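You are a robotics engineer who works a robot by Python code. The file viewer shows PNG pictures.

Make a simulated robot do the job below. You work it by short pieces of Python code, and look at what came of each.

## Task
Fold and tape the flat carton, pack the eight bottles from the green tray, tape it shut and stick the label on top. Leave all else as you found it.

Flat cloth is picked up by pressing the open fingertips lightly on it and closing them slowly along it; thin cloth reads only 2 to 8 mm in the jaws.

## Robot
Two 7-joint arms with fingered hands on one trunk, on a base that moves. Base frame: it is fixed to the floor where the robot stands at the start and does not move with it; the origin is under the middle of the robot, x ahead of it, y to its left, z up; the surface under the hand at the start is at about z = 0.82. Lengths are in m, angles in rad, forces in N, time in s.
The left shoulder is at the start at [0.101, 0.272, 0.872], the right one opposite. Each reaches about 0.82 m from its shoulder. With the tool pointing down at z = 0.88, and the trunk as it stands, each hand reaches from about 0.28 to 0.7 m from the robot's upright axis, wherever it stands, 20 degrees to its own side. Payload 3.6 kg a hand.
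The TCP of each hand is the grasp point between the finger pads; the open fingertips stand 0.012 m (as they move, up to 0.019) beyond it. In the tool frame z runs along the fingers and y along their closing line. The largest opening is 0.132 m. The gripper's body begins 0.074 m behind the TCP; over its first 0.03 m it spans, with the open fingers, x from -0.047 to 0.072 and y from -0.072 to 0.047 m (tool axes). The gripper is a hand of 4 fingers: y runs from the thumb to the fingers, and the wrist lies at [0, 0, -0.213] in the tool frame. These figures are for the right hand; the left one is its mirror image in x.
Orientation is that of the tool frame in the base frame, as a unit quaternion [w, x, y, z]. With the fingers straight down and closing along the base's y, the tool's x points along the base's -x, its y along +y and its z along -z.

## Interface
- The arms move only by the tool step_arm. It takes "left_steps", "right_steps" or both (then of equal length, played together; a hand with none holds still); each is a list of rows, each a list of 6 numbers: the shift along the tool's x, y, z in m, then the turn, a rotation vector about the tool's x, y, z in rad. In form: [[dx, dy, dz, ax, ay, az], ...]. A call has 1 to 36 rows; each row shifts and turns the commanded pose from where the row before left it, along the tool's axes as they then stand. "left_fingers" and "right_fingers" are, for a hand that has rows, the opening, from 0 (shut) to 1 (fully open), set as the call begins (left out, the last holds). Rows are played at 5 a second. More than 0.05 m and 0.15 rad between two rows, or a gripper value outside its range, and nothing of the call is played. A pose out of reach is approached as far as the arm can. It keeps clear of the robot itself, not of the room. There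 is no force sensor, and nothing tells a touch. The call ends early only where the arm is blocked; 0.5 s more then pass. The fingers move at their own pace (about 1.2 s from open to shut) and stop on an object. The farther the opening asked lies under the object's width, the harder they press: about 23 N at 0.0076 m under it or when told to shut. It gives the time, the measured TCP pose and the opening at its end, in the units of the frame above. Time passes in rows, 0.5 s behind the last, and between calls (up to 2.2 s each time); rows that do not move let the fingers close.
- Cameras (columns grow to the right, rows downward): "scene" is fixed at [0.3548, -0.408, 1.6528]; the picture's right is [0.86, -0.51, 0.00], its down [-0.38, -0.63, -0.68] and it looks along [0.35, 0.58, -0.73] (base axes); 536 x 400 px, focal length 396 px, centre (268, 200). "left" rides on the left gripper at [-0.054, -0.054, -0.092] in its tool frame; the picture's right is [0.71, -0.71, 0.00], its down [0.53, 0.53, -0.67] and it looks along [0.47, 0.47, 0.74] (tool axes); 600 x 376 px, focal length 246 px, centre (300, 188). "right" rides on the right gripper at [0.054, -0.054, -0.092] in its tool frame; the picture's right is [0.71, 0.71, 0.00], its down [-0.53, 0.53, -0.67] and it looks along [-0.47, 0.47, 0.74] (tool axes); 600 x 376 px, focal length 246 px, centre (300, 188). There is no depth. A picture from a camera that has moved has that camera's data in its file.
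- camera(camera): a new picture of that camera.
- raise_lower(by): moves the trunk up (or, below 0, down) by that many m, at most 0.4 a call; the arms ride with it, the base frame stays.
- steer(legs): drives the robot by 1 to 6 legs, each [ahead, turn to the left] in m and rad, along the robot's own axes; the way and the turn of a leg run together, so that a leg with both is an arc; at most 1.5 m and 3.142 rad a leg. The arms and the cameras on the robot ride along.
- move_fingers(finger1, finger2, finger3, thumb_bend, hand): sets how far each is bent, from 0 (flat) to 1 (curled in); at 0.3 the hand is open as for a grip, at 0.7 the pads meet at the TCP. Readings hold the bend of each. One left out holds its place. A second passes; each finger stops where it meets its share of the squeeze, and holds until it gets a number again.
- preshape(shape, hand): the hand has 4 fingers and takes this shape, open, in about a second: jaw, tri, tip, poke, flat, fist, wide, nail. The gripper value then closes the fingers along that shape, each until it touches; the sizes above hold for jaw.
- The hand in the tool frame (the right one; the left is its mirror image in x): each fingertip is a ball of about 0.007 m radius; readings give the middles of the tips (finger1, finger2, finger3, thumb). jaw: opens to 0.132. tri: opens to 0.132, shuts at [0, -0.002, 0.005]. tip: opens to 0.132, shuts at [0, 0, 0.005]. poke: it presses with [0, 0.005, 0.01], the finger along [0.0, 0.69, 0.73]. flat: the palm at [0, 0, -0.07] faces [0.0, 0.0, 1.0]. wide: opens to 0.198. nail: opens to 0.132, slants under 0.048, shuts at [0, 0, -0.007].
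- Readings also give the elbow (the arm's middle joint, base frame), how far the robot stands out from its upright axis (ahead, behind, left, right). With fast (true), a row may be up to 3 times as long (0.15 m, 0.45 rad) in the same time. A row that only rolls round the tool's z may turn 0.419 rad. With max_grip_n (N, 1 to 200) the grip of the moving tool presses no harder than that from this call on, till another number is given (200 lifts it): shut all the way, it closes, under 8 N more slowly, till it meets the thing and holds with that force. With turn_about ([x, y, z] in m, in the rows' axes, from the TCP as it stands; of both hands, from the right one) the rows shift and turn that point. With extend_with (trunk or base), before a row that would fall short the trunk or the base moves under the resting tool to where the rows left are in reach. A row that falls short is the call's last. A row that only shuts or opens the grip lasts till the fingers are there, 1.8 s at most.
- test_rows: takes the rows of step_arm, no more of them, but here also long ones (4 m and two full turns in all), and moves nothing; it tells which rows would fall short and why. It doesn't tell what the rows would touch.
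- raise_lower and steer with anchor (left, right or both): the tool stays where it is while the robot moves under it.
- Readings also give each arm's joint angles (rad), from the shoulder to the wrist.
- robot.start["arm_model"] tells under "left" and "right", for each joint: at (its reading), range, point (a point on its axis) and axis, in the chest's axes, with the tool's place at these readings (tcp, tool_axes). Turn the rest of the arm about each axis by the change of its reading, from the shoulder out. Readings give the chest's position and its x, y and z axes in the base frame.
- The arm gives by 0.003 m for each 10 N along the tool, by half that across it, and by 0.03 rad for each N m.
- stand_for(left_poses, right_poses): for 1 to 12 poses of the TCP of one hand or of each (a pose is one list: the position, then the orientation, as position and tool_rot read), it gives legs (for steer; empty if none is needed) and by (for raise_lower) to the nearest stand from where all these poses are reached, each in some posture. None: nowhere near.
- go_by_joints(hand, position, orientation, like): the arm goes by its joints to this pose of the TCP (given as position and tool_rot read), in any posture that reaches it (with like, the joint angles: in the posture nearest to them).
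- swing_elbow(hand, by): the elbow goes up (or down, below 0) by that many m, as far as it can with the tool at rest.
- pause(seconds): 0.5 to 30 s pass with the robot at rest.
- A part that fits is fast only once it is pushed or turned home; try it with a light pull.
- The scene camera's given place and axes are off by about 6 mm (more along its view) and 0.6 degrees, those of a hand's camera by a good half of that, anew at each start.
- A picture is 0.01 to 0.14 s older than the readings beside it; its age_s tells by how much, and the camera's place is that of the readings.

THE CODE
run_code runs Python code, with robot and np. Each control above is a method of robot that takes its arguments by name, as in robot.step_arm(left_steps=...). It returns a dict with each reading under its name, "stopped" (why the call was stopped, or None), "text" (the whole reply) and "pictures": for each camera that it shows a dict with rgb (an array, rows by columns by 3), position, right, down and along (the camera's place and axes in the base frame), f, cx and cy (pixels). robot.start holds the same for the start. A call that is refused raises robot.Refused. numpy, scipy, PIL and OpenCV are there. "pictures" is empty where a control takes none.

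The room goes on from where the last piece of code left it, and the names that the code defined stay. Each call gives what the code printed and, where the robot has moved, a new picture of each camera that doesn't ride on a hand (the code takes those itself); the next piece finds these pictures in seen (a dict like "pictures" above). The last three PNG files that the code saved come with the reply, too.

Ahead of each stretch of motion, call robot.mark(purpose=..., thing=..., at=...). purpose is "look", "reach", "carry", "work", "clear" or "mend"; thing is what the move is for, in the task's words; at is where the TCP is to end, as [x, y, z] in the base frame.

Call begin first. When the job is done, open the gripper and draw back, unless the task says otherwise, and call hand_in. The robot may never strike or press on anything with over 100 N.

Request:
begin()

```text
The code runs in /workdir/runs/start0.
time_s: 0.0
left_position: [0.5001, 0.2629, 0.9655]
left_tool_rot: [-0.001, 0.0, 1.0, 0.0]
left_grip_width: 0.1319
left_shape: jaw
left_bend: [0.3, 0.3, 0.3, 0.3]
left_fingertips: [[-0.0728, 0.0005, 0.005], [0.0004, 0.0734, 0.0059], [0.0735, 0.0, 0.0049], [0.0, -0.0732, 0.005]]
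left_joint angles: [2.389, 1.168, -1.395, 1.361, -1.056, 2.011, -0.745]
left_elbow: [0.3076, 0.4327, 1.0456]
right_position: [0.4597, -0.147, 1.0095]
right_tool_rot: [-0.001, 0.0, 1.0, 0.0]
right_grip_width: 0.1319
right_shape: jaw
right_bend: [0.3, 0.3, 0.3, 0.3]
right_fingertips: [[0.0719, -0.0004, 0.004], [-0.0002, 0.0718, 0.0053], [-0.0721, 0.0004, 0.0048], [0.0002, -0.0736, 0.0048]]
right_joint angles: [2.545, 0.925, -1.398, 1.276, 2.227, -2.011, -0.515]
right_elbow: [0.3146, -0.357, 1.0848]
trunk travel left (down, up): [-0.125, 0.551]
robot x, y, heading: [-0.0033, 0.0011, -0.0]
stands out: [0.58, 0.25, 0.501, 0.423]
chest position: [0.0608, -0.0006, 0.8476]
chest axes: [[0.9594, 0.0, -0.282], [0.0, 1.0, 0.0], [0.282, 0.0, 0.9594]]
at 0 s; pictures: scene
```

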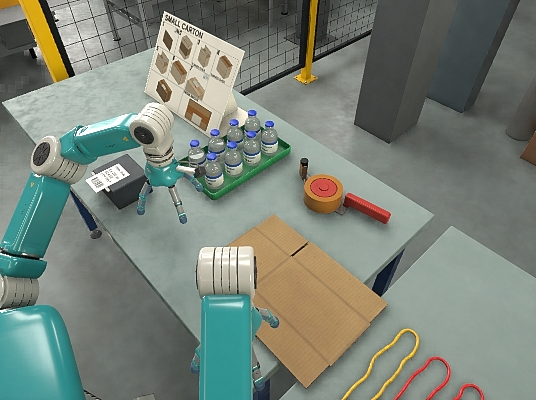

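```python
from PIL import Image
import cv2, json
print({k:(v if k not in('pictures','text') else '...') for k,v in robot.start.items()})
P={}
for c in ['scene','left','right']:
    r=robot.camera(camera=c)
    p=r['pictures'][c]; P[c]=p
    print(c,{k:v for k,v in p.items() if k!='rgb'})
    im=Image.fromarray(p['rgb']); im.resize((im.width*3,im.height*3),Image.LANCZOS).save(c+'.png')
```

```text
{'stopped': None, 'text': '...', 'time_s': 0.0, 'left_position': [0.5001, 0.2629, 0.9655], 'left_tool_rot': [-0.001, 0.0, 1.0, 0.0], 'left_grip_width': 0.1319, 'left_shape': 'jaw', 'left_bend': [0.3, 0.3, 0.3, 0.3], 'left_fingertips': [[-0.0728, 0.0005, 0.005], [0.0004, 0.0734, 0.0059], [0.0735, 0.0, 0.0049], [0.0, -0.0732, 0.005]], 'left_joint angles': [2.389, 1.168, -1.395, 1.361, -1.056, 2.011, -0.745], 'left_elbow': [0.3076, 0.4327, 1.0456], 'right_position': [0.4597, -0.147, 1.0095], 'right_tool_rot': [-0.001, 0.0, 1.0, 0.0], 'right_grip_width': 0.1319, 'right_shape': 'jaw', 'right_bend': [0.3, 0.3, 0.3, 0.3], 'right_fingertips': [[0.0719, -0.0004, 0.004], [-0.0002, 0.0718, 0.0053], [-0.0721, 0.0004, 0.0048], [0.0002, -0.0736, 0.0048]], 'right_joint angles': [2.545, 0.925, -1.398, 1.276, 2.227, -2.011, -0.515], 'right_elbow': [0.3146, -0.357, 1.0848], 'trunk travel left (down, up)': [-0.125, 0.551], 'robot x, y, heading': [-0.0033, 0.0011, -0.0], 'stands out': [0.58, 0.25, 0.501, 0.423], 'chest position': [0.0608, -0.0006, 0.8476], 'chest axes': [[0.9594, 0.0, -0.282], [0.0, 1.0, 0.0], [0.282, 0.0, 0.9594]], 'pictures': '...', 'arm_model': {'left': {'at': [2.38866, 1.16832, -1.39434, 1.36153, -1.05558, 2.01114, -0.74543], 'range': [[-1.15192, 2.96706], [-0.40143, 2.56563], [-2.56563, 2.56563], [0.03491, 2.51327], [-2.86234, 2.86234], [-2.00713, 2.00713], [-3.00197, 3.00197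]], 'point': [[0.0186, 0.2146, 0.0012], [0.0323, 0.2723, 0.0345], [0.0736, 0.3275, 0.0978], [0.1811, 0.4329, 0.2587], [0.2345, 0.3933, 0.3289], [0.3262, 0.263, 0.4428], [0.3418, 0.263, 0.39]], 'axis': [[0.0004, -0.9553, -0.2955], [-0.7305, -0.2021, 0.6524], [-0.441, -0.5899, -0.6765], [0.8107, 0.0617, -0.5822], [-0.4683, 0.6651, -0.5816], [0.7052, 0.678, 0.2075], [-0.2819, -0.0003, 0.9594]], 'slides': [False, False, False, False, False, False, False], 'tcp': [0.3863, 0.2631, 0.2385], 'tool_axes': [[-0.9594, 0.0003, -0.2819], [0.0002, 1.0, 0.0004], [0.2819, 0.0003, -0.9594]]}, 'right': {'at': [2.54486, 0.92415, -1.39836, 1.27636, 2.22756, -2.01114, -0.514], 'range': [[-1.15192, 2.96706], [-0.40143, 2.56563], [-2.56563, 2.56563], [0.03491, 2.51327], [-2.86234, 2.86234], [-2.00713, 2.00713], [-3.00197, 3.00197]], 'point': [[0.0186, -0.2146, 0.0012], [0.0299, -0.2718, 0.0363], [0.0725, -0.3055, 0.1126], [0.1771, -0.3569, 0.2995], [0.2164, -0.3022, 0.3688], [0.2763, -0.1478, 0.4734], [0.2918, -0.1478, 0.4206]], 'axis': [[-0.0003, -0.9553, 0.2955], [0.8278, -0.1661, -0.5359], [0.455, -0.36, 0.8145], [-0.8718, 0.0061, 0.4898], [0.3055, 0.7884, 0.534], [0.8355, -0.4909, 0.2467], [0.2828, -0.0007, -0.9592]], 'slides': [False, False, False, False, False, False, False], 'tcp': [0.3365, -0.1479, 0.2692], 'tool_axes': [[-0.9592, -0.0008, -0.2828], [-0.0006, 1.0, -0.0009], [0.2828, -0.0007, -0.9592]]}}}
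scene {'position': array([ 0.3548, -0.408 ,  1.6528]), 'right': array([ 0.8582, -0.5132,  0.    ]), 'down': array([-0.3765, -0.6296, -0.6796]), 'along': array([ 0.3488,  0.5833, -0.7336]), 'f': 395.6, 'cx': 268.0, 'cy': 200.0, 'age_s': 0.121}
left {'position': array([0.5528, 0.2082, 1.0581]), 'right': array([-0.7073, -0.7069,  0.0014]), 'down': array([-0.5246,  0.5262,  0.6692]), 'along': array([-0.4738,  0.4726, -0.7431]), 'f': 246.0, 'cx': 300.0, 'cy': 188.0, 'age_s': 0.04}
right {'position': array([ 0.4055, -0.2028,  1.1025]), 'right': array([-0.7079,  0.7063, -0.0018]), 'down': array([0.5251, 0.5278, 0.6675]), 'along': array([ 0.4724,  0.4717, -0.7445]), 'f': 246.0, 'cx': 300.0, 'cy': 188.0, 'age_s': 0.042}
at 0 s; pictures: scene.png, left.png, right.png
```

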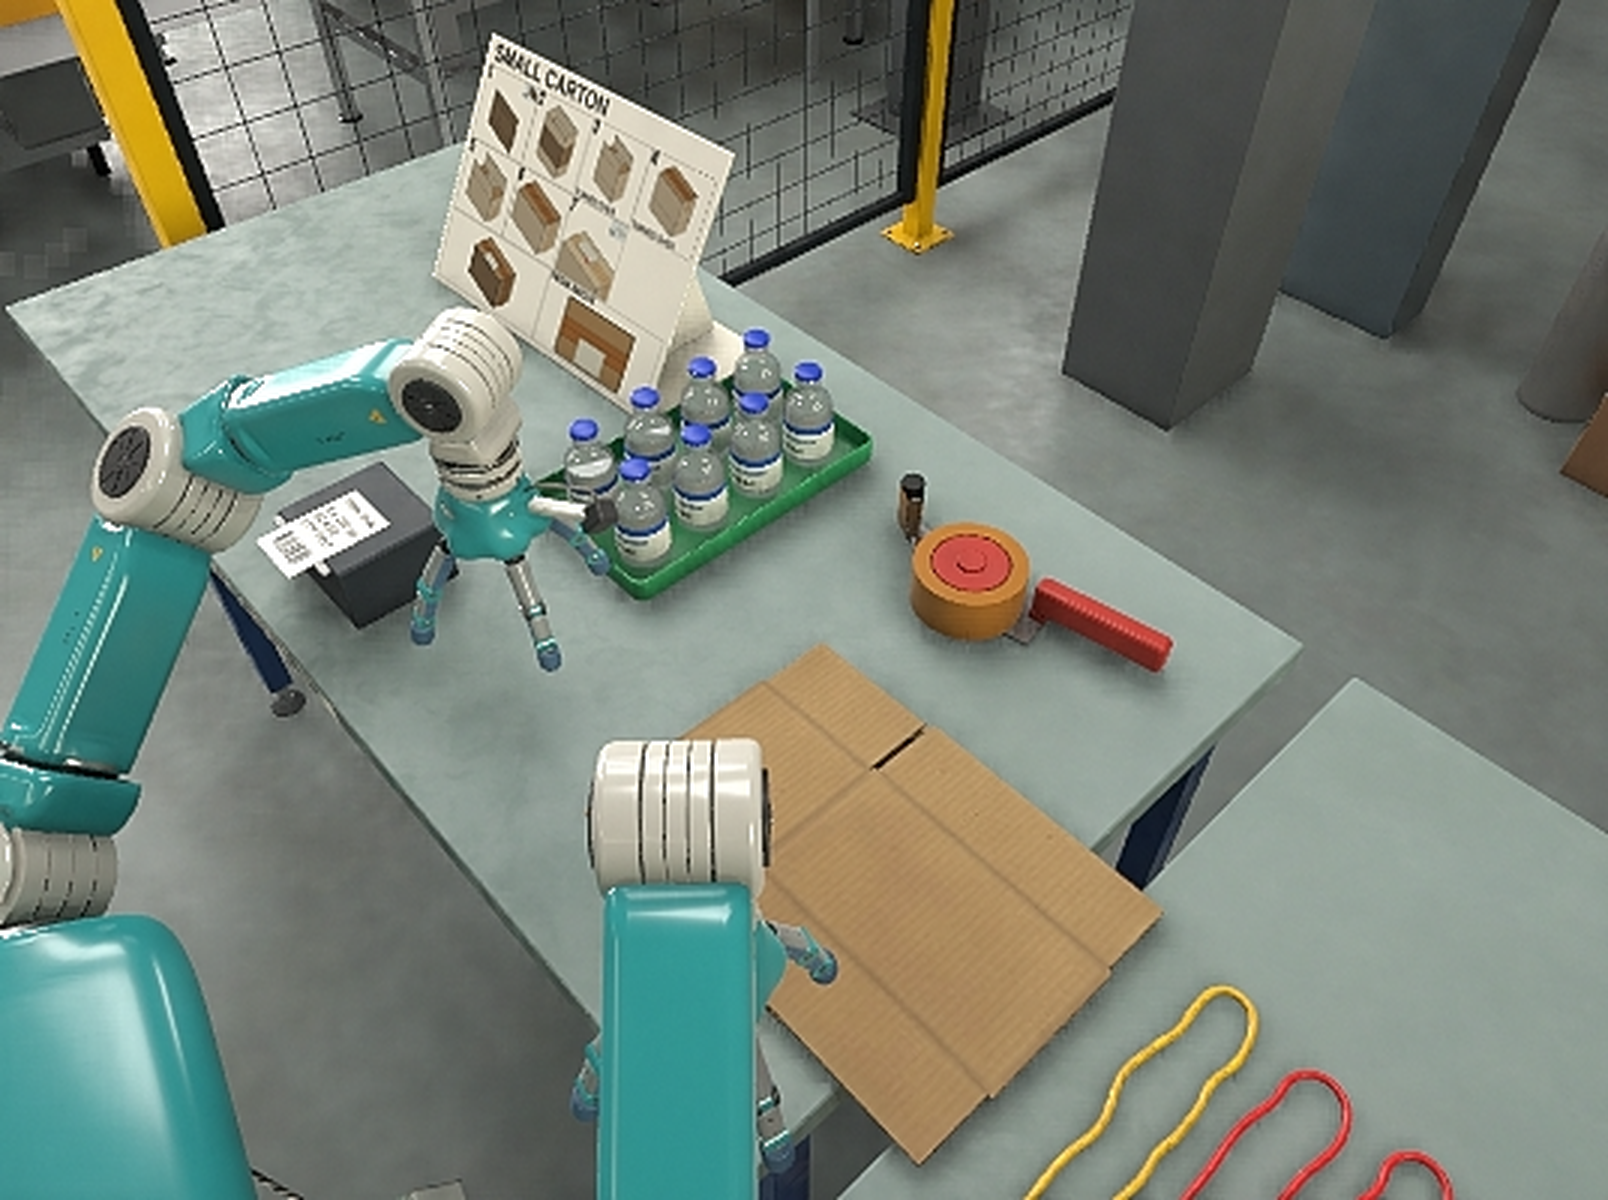

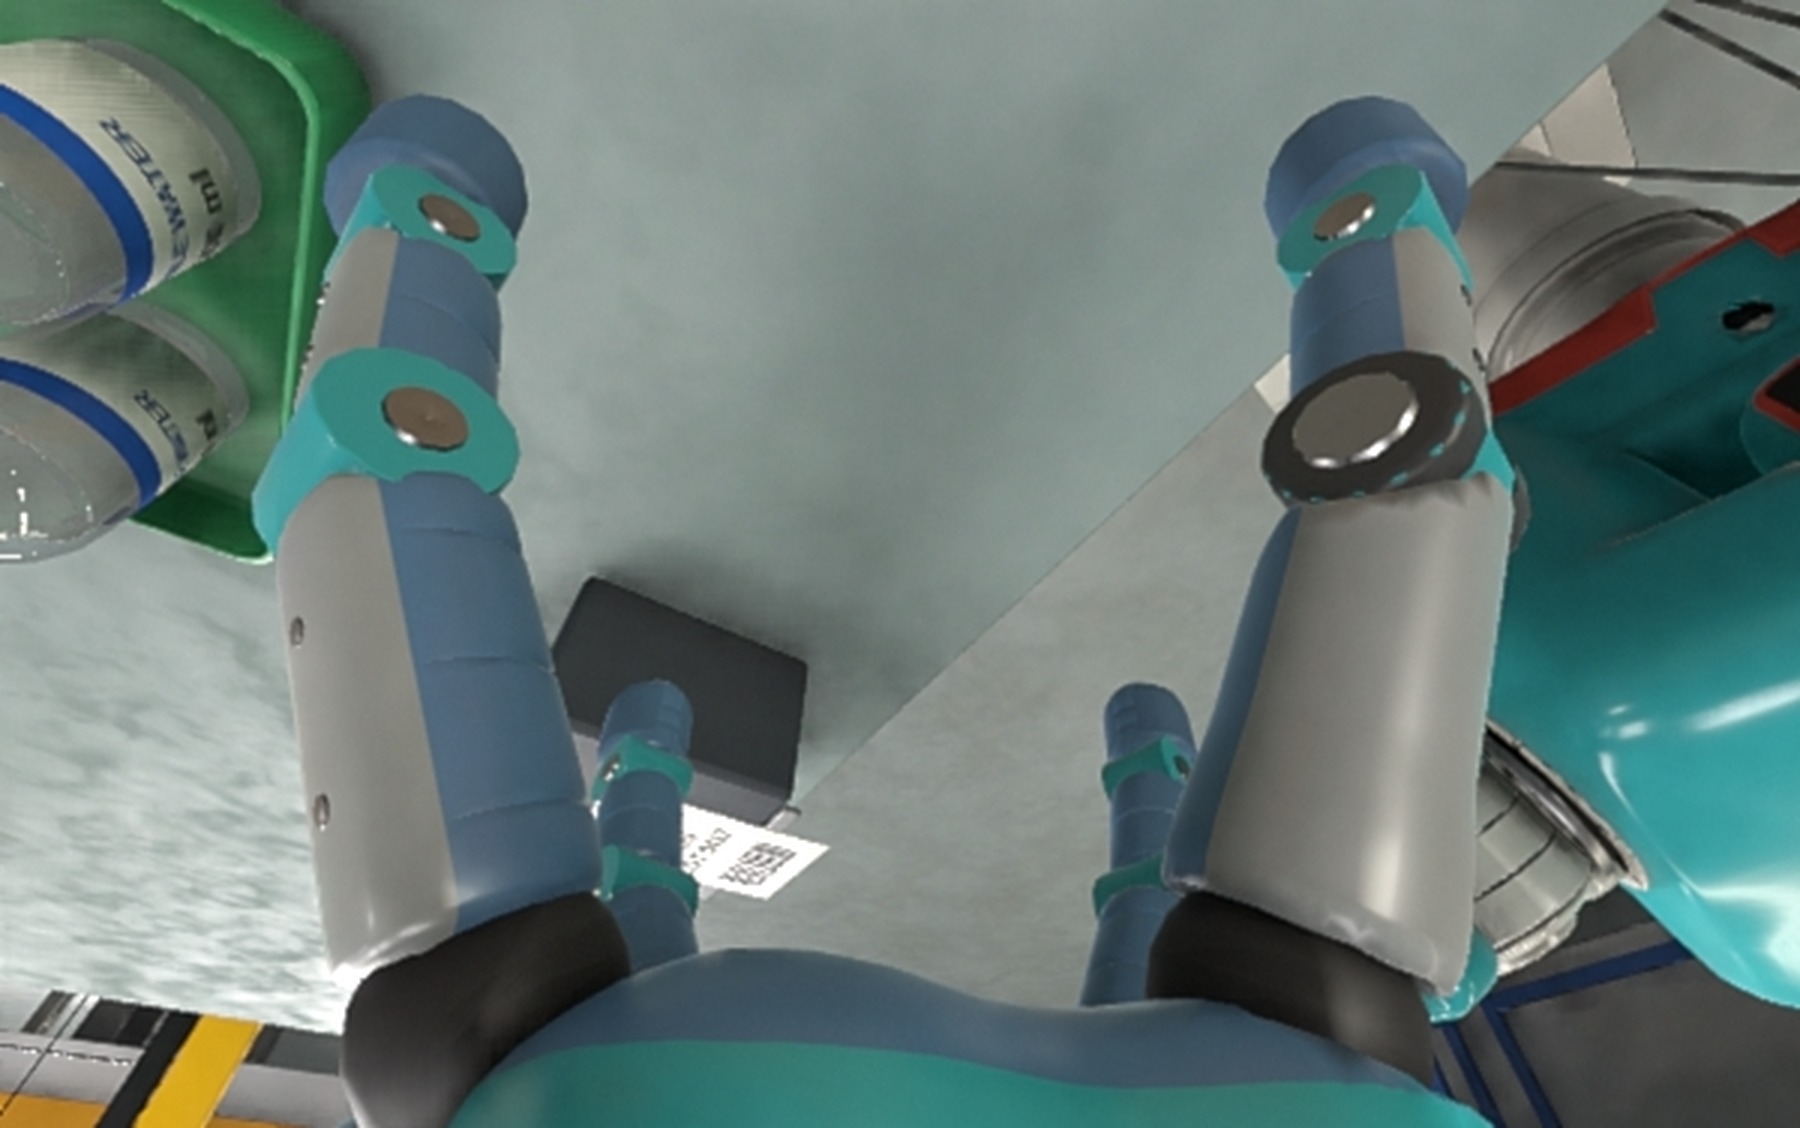

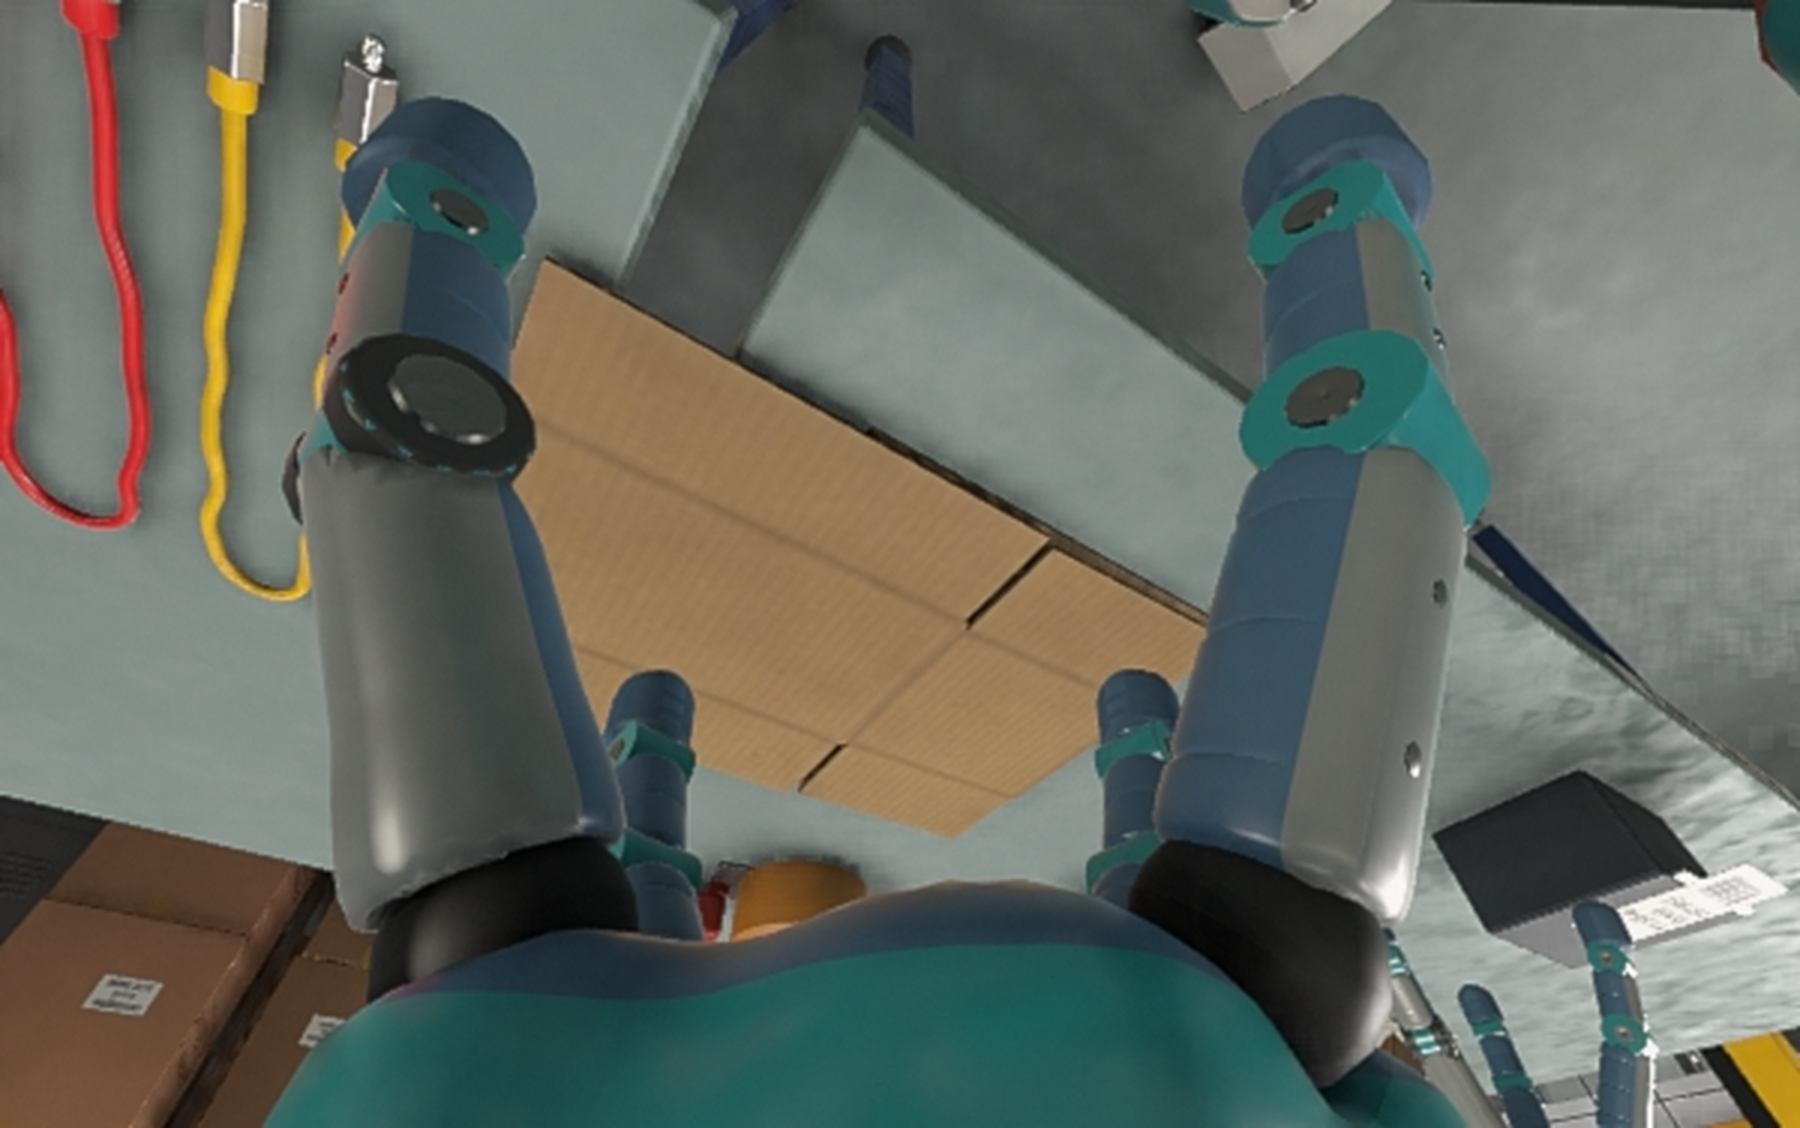

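```python
def pic(c,n=1):
    ps=[robot.camera(camera=c)['pictures'][c] for i in range(n)]
    p=dict(ps[0]); 
    if n>1:
        p['sd']=float(np.std([q['rgb'].astype(float) for q in ps],axis=0).mean())
        p['rgb']=np.mean([q['rgb'].astype(float) for q in ps],axis=0).round().astype(np.uint8)
    return p
def crop(p,box,s,name):
    im=Image.fromarray(p['rgb']).crop(box); im=im.resize((int(im.width*s),int(im.height*s)),Image.BICUBIC); im.save(name)
def ray(p,u,v):
    d=np.array(p['along'])+np.array(p['right'])*(u-p['cx'])/p['f']+np.array(p['down'])*(v-p['cy'])/p['f']
    return np.array(p['position']),d/np.linalg.norm(d)
def onz(p,u,v,z):
    o,d=ray(p,u,v); return o+d*(z-o[2])/d[2]
def proj(p,X):
    X=np.asarray(X,float)-np.array(p['position'])
    w=X@np.array(p['along'])
    return np.stack([p['cx']+p['f']*(X@np.array(p['right']))/w, p['cy']+p['f']*(X@np.array(p['down']))/w],-1)
def tri(obs):
    A=np.zeros((3,3));b=np.zeros(3)
    for p,u,v in obs:
        o,d=ray(p,u,v); M=np.eye(3)-np.outer(d,d); A+=M; b+=M@o
    X=np.linalg.solve(A,b)
    return X,[np.round(proj(p,X)-[u,v],1) for p,u,v in obs]
def topview(p,z,xr,yr,res,name,grid=0.05):
    xs=np.arange(xr[1],xr[0],-res); ys=np.arange(yr[1],yr[0],-res)
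    X,Y=np.meshgrid(xs,ys,indexing='ij')
    uv=proj(p,np.stack([X,Y,np.full_like(X,z)],-1)).astype(np.float32)
    im=cv2.remap(p['rgb'],uv[...,0]-0.5,uv[...,1]-0.5,cv2.INTER_CUBIC)
    ov=im.copy()
    for x in np.arange(np.ceil(xr[0]/grid)*grid,xr[1],grid):
        r=int(round((xr[1]-x)/res)); cv2.line(ov,(0,r),(im.shape[1],r),(255,255,0),1)
    for y in np.arange(np.ceil(yr[0]/grid)*grid,yr[1],grid):
        c=int(round((yr[1]-y)/res)); cv2.line(ov,(c,0),(c,im.shape[0]),(255,255,0),1)
    im=cv2.addWeighted(im,0.75,ov,0.25,0)
    for x in np.arange(np.ceil(xr[0]/grid)*grid,xr[1],grid):
        r=int(round((xr[1]-x)/res)); cv2.putText(im,'%.2f'%x,(0,r),0,0.45,(255,0,0),1)
    for y in np.arange(np.ceil(yr[0]/grid)*grid,yr[1],grid):
        c=int(round((yr[1]-y)/res)); cv2.putText(im,'%.2f'%y,(c-15,12),0,0.4,(255,0,0),1)
    Image.fromarray(im).save(name)
S0=pic('scene',8); print(S0['sd'])
crop(S0,(135,0,265,145),9,'a.png')
crop(S0,(280,145,410,235),10,'b.png')
topview(S0,0.82,(0.25,1.15),(-0.45,0.95),0.001,'c.png')
```

```text
0.7217044979372117
at 0 s; pictures: a.png, b.png, c.png
```

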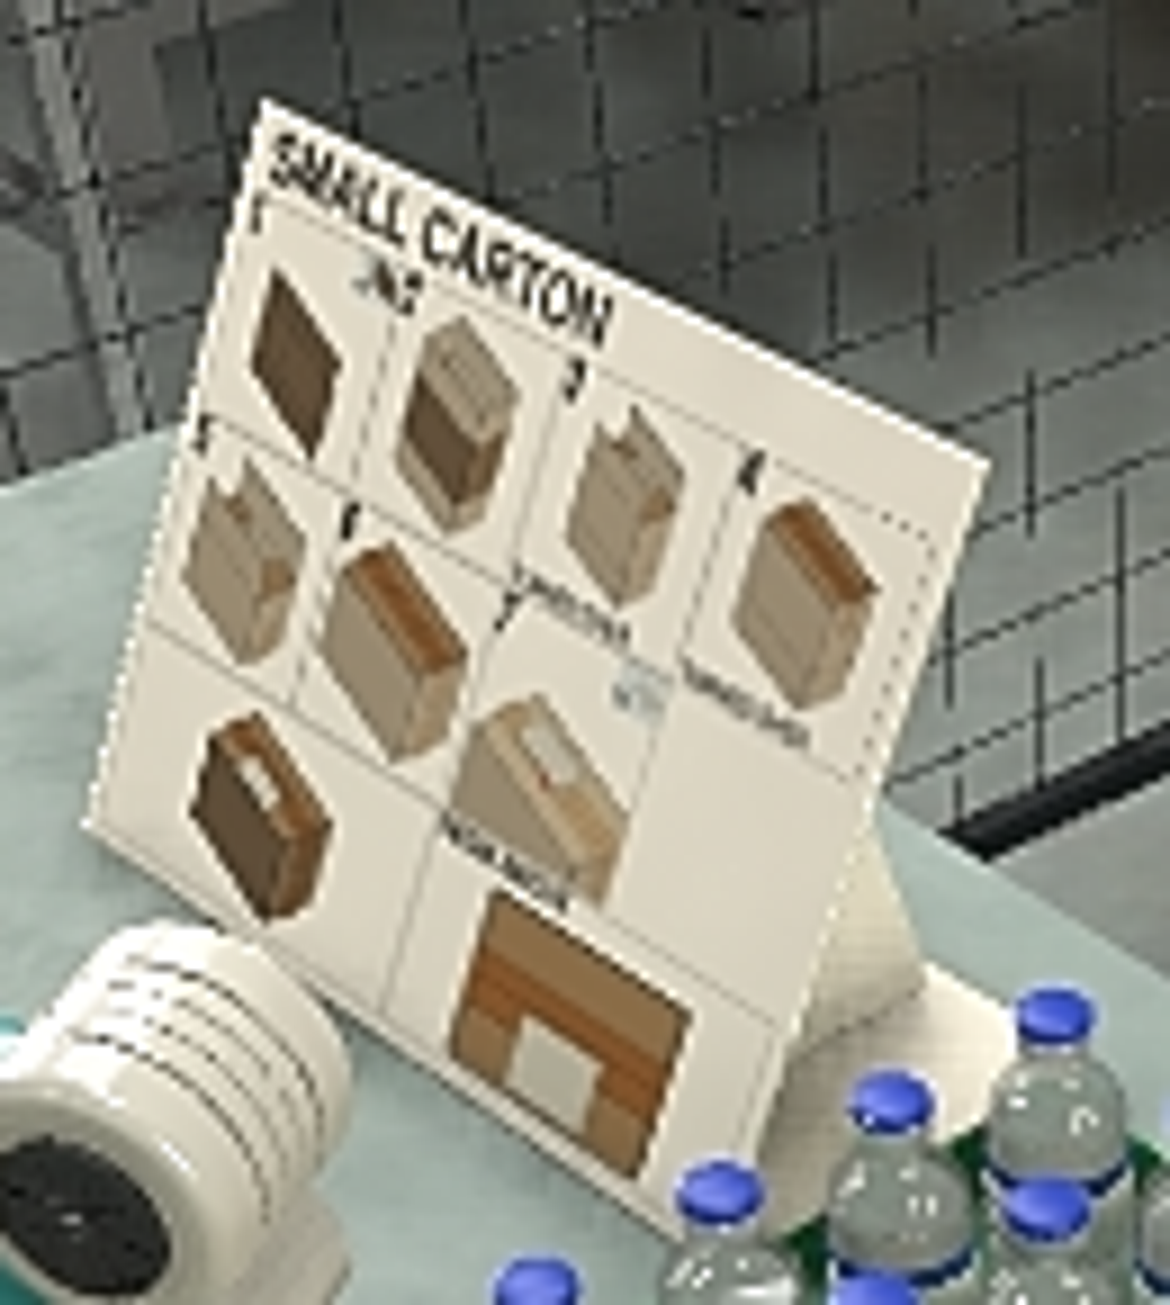

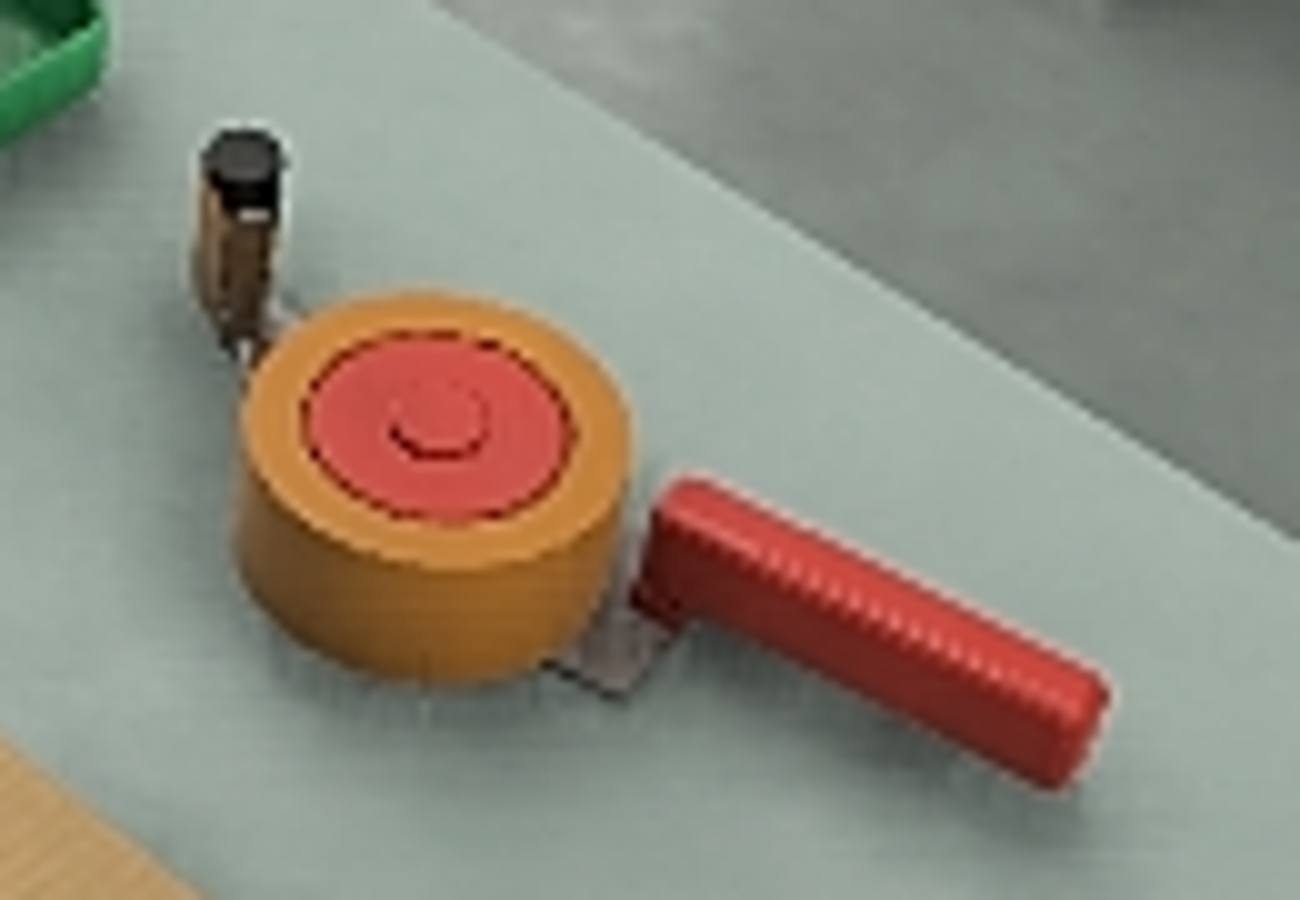

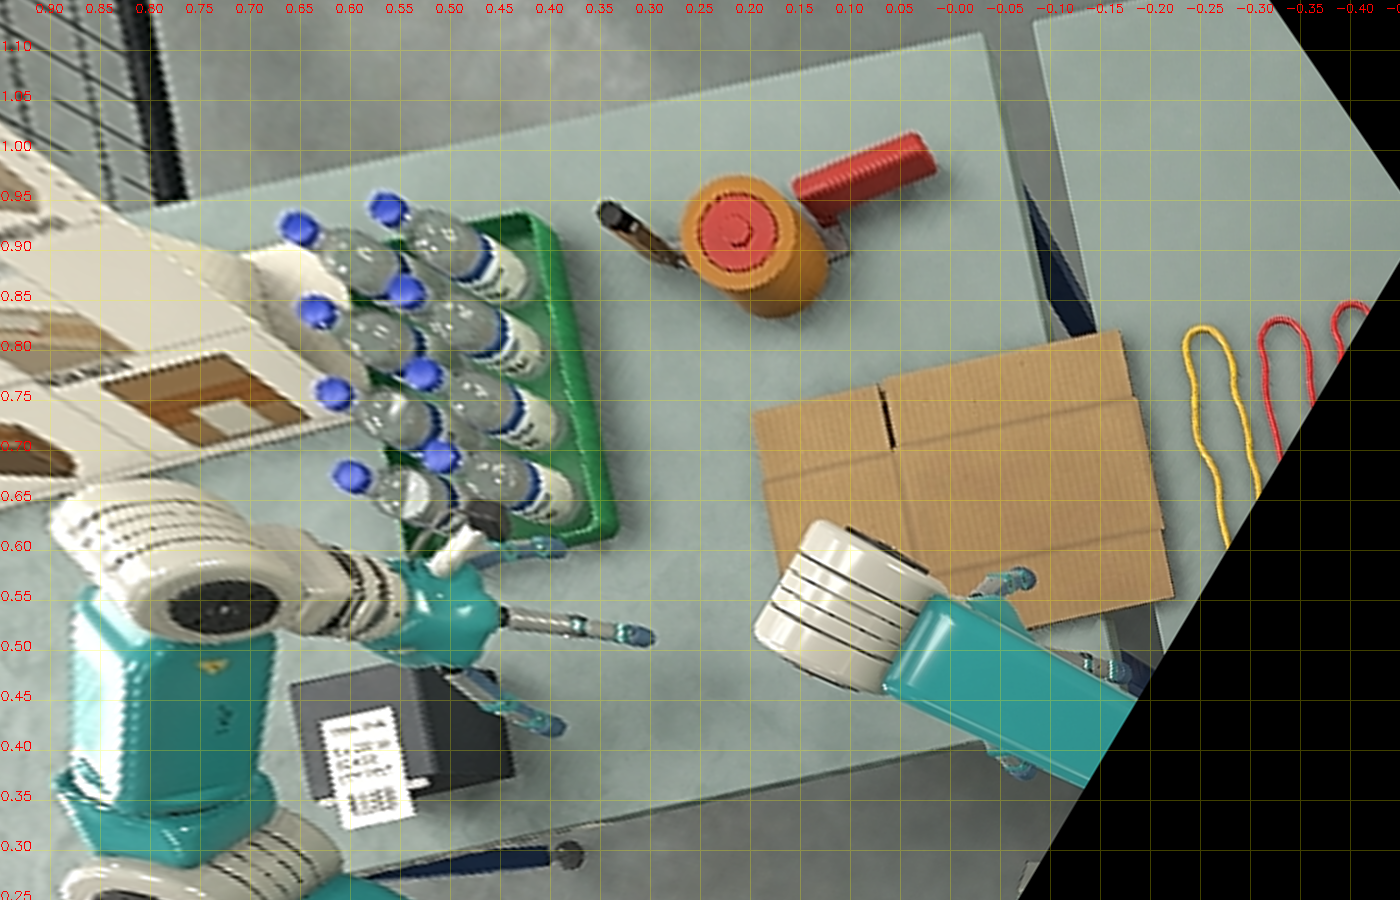

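```python
src=np.float32([[265,98],[992,462],[728,1278],[82,825]])/9+np.float32([135,0])-0.5
W,H=1400,1400
M=cv2.getPerspectiveTransform(src,np.float32([[0,0],[W,0],[W,H],[0,H]]))
Image.fromarray(cv2.warpPerspective(S0['rgb'],M,(W,H),flags=cv2.INTER_LANCZOS4)).save('a.png')
R0=pic('right',4); L0=pic('left',4)
crop(S0,(215,205,400,400),7,'b.png')
topview(R0,0.826,(0.3,0.95),(-0.35,0.35),0.0006,'c.png')
```

```text
at 0 s; pictures: a.png, b.png, c.png
```

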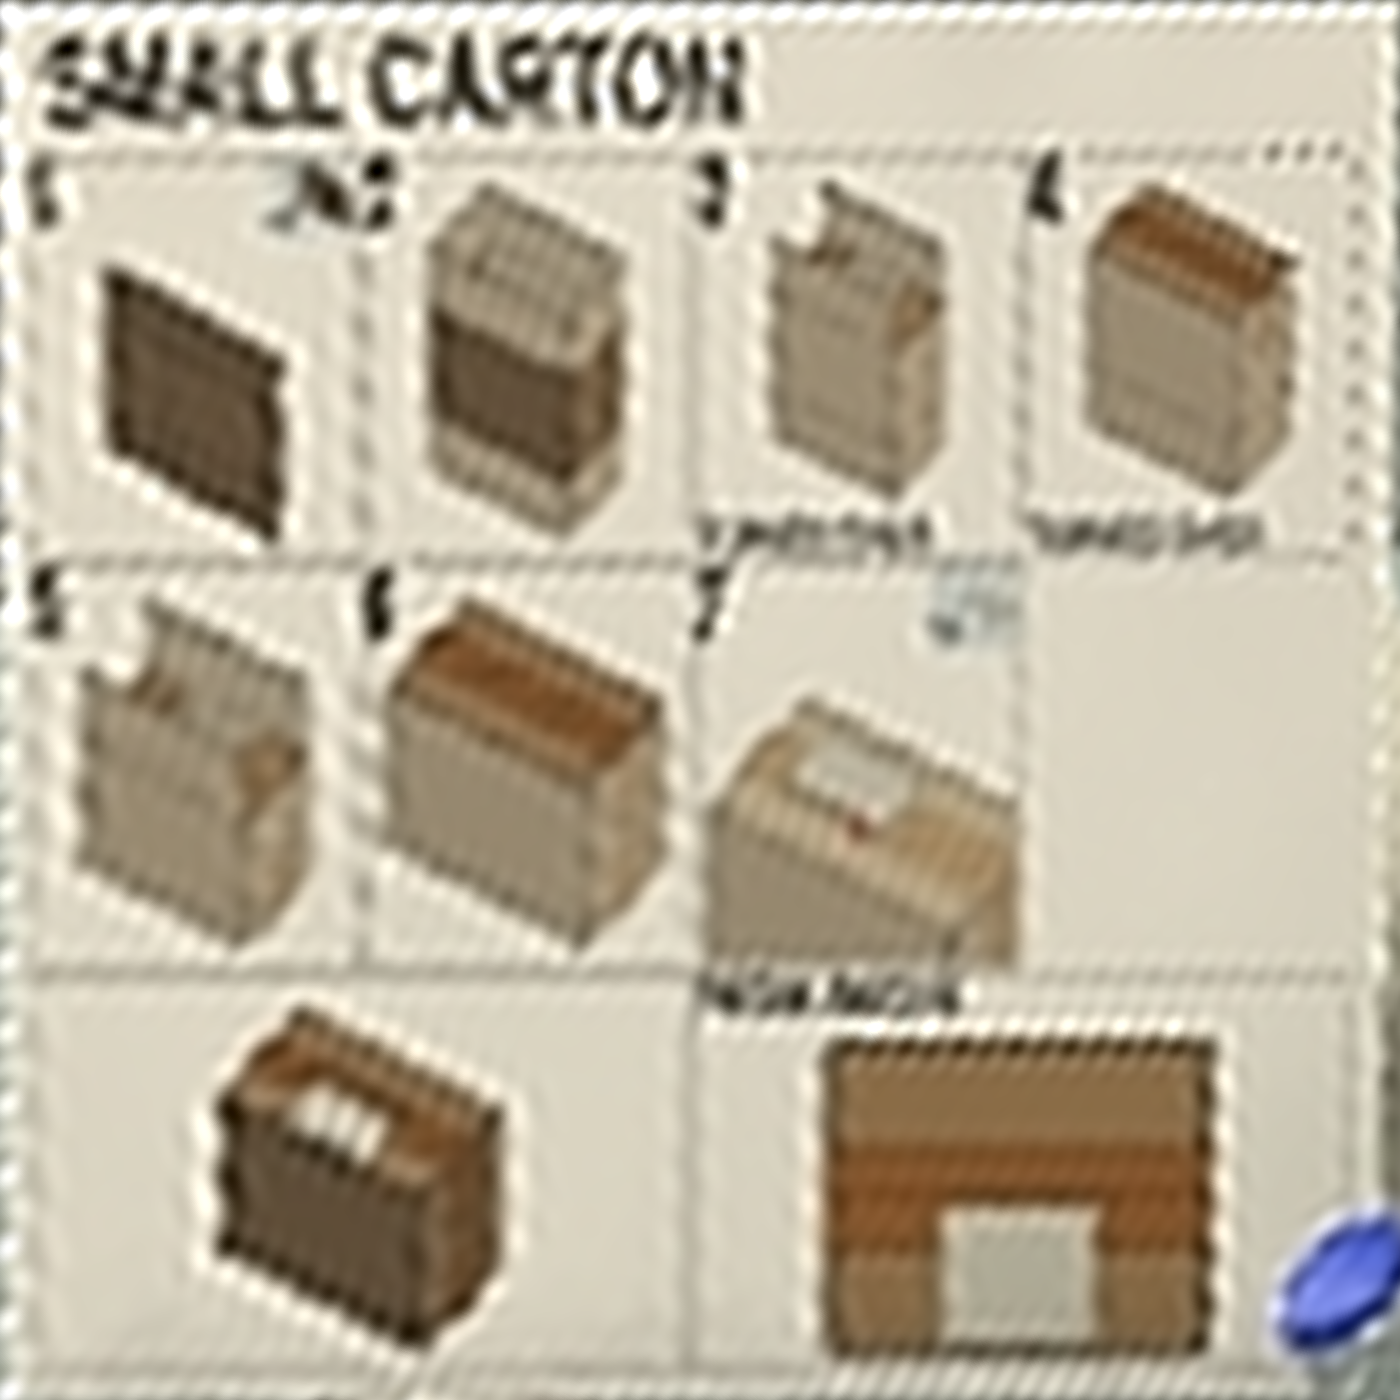

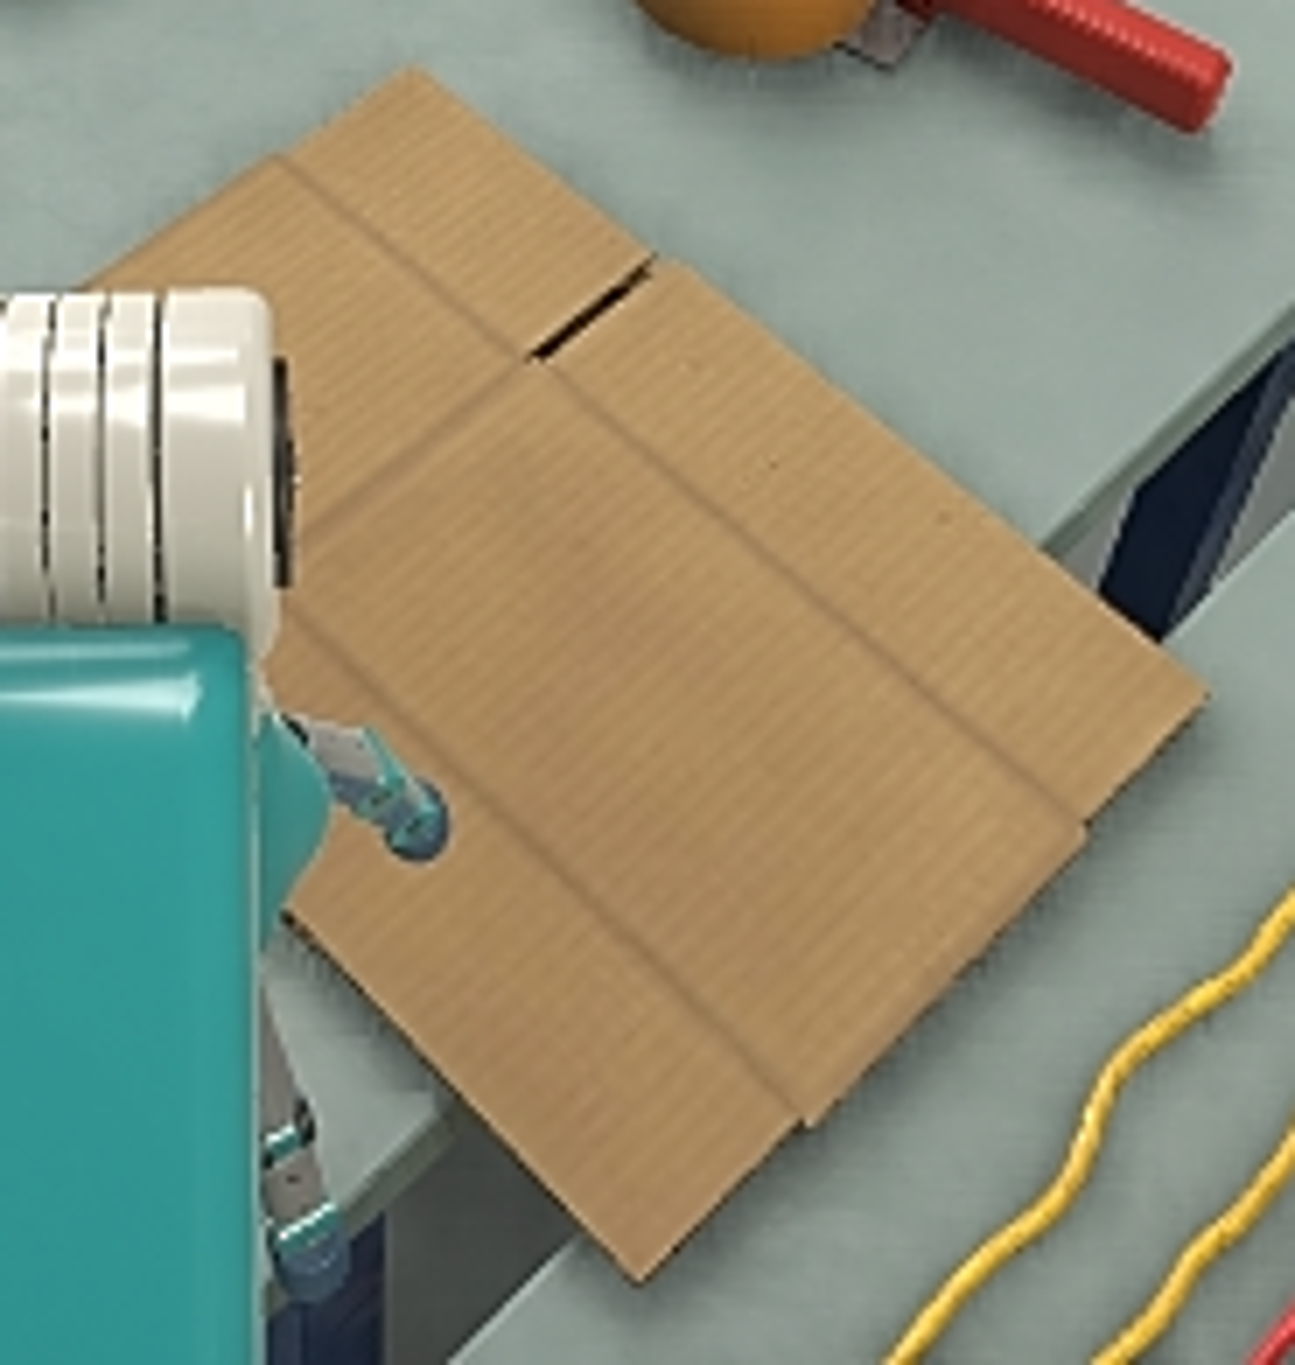

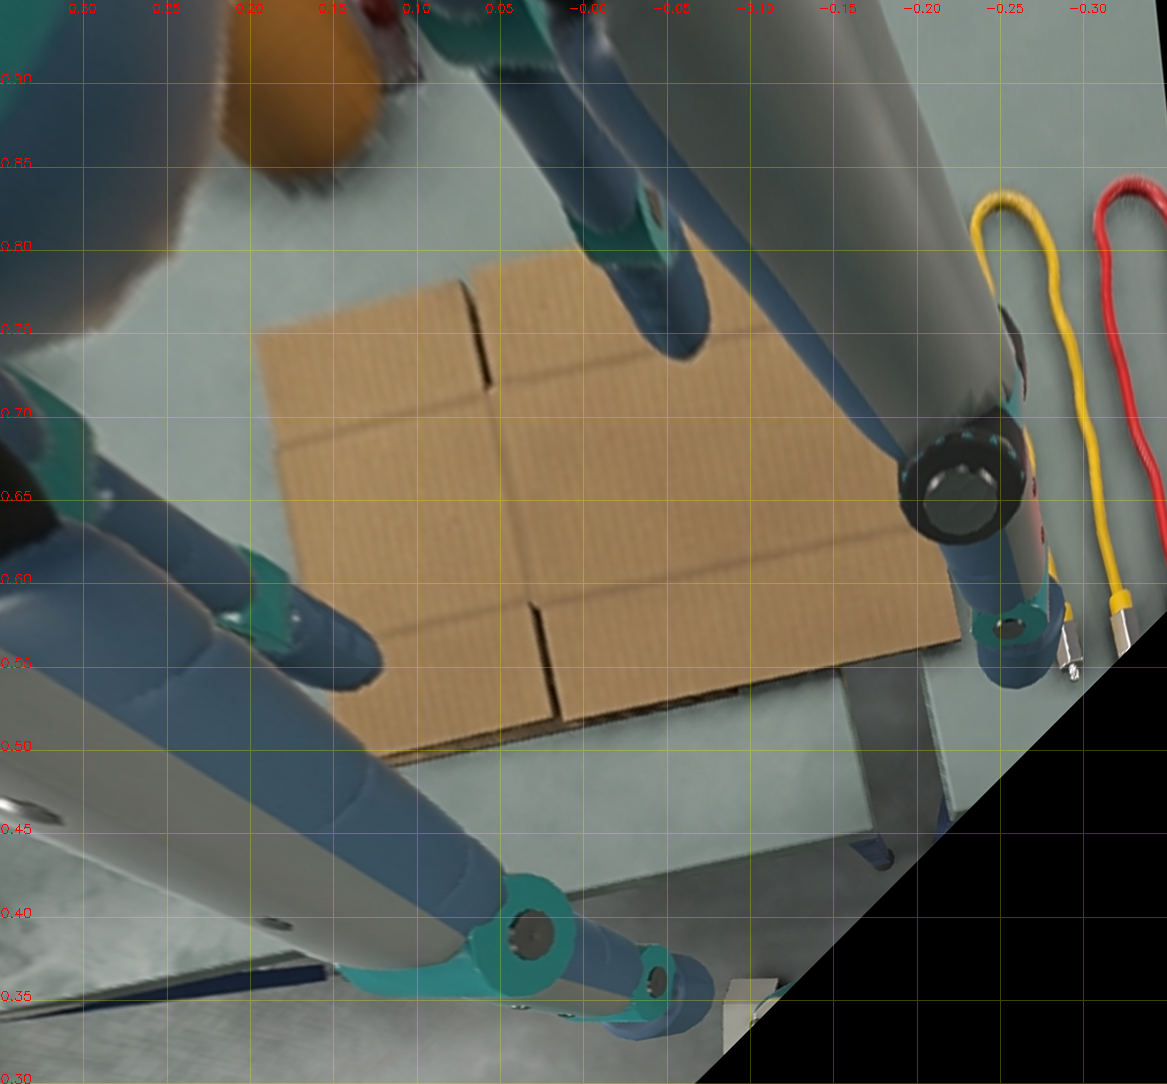

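```python
crop(R0,(160,70,420,290),6,'a.png')
crop(S0,(290,150,325,195),28,'b.png')
crop(S0,(75,100,300,235),7,'c.png')
```

```text
at 0 s; pictures: a.png, b.png, c.png
```

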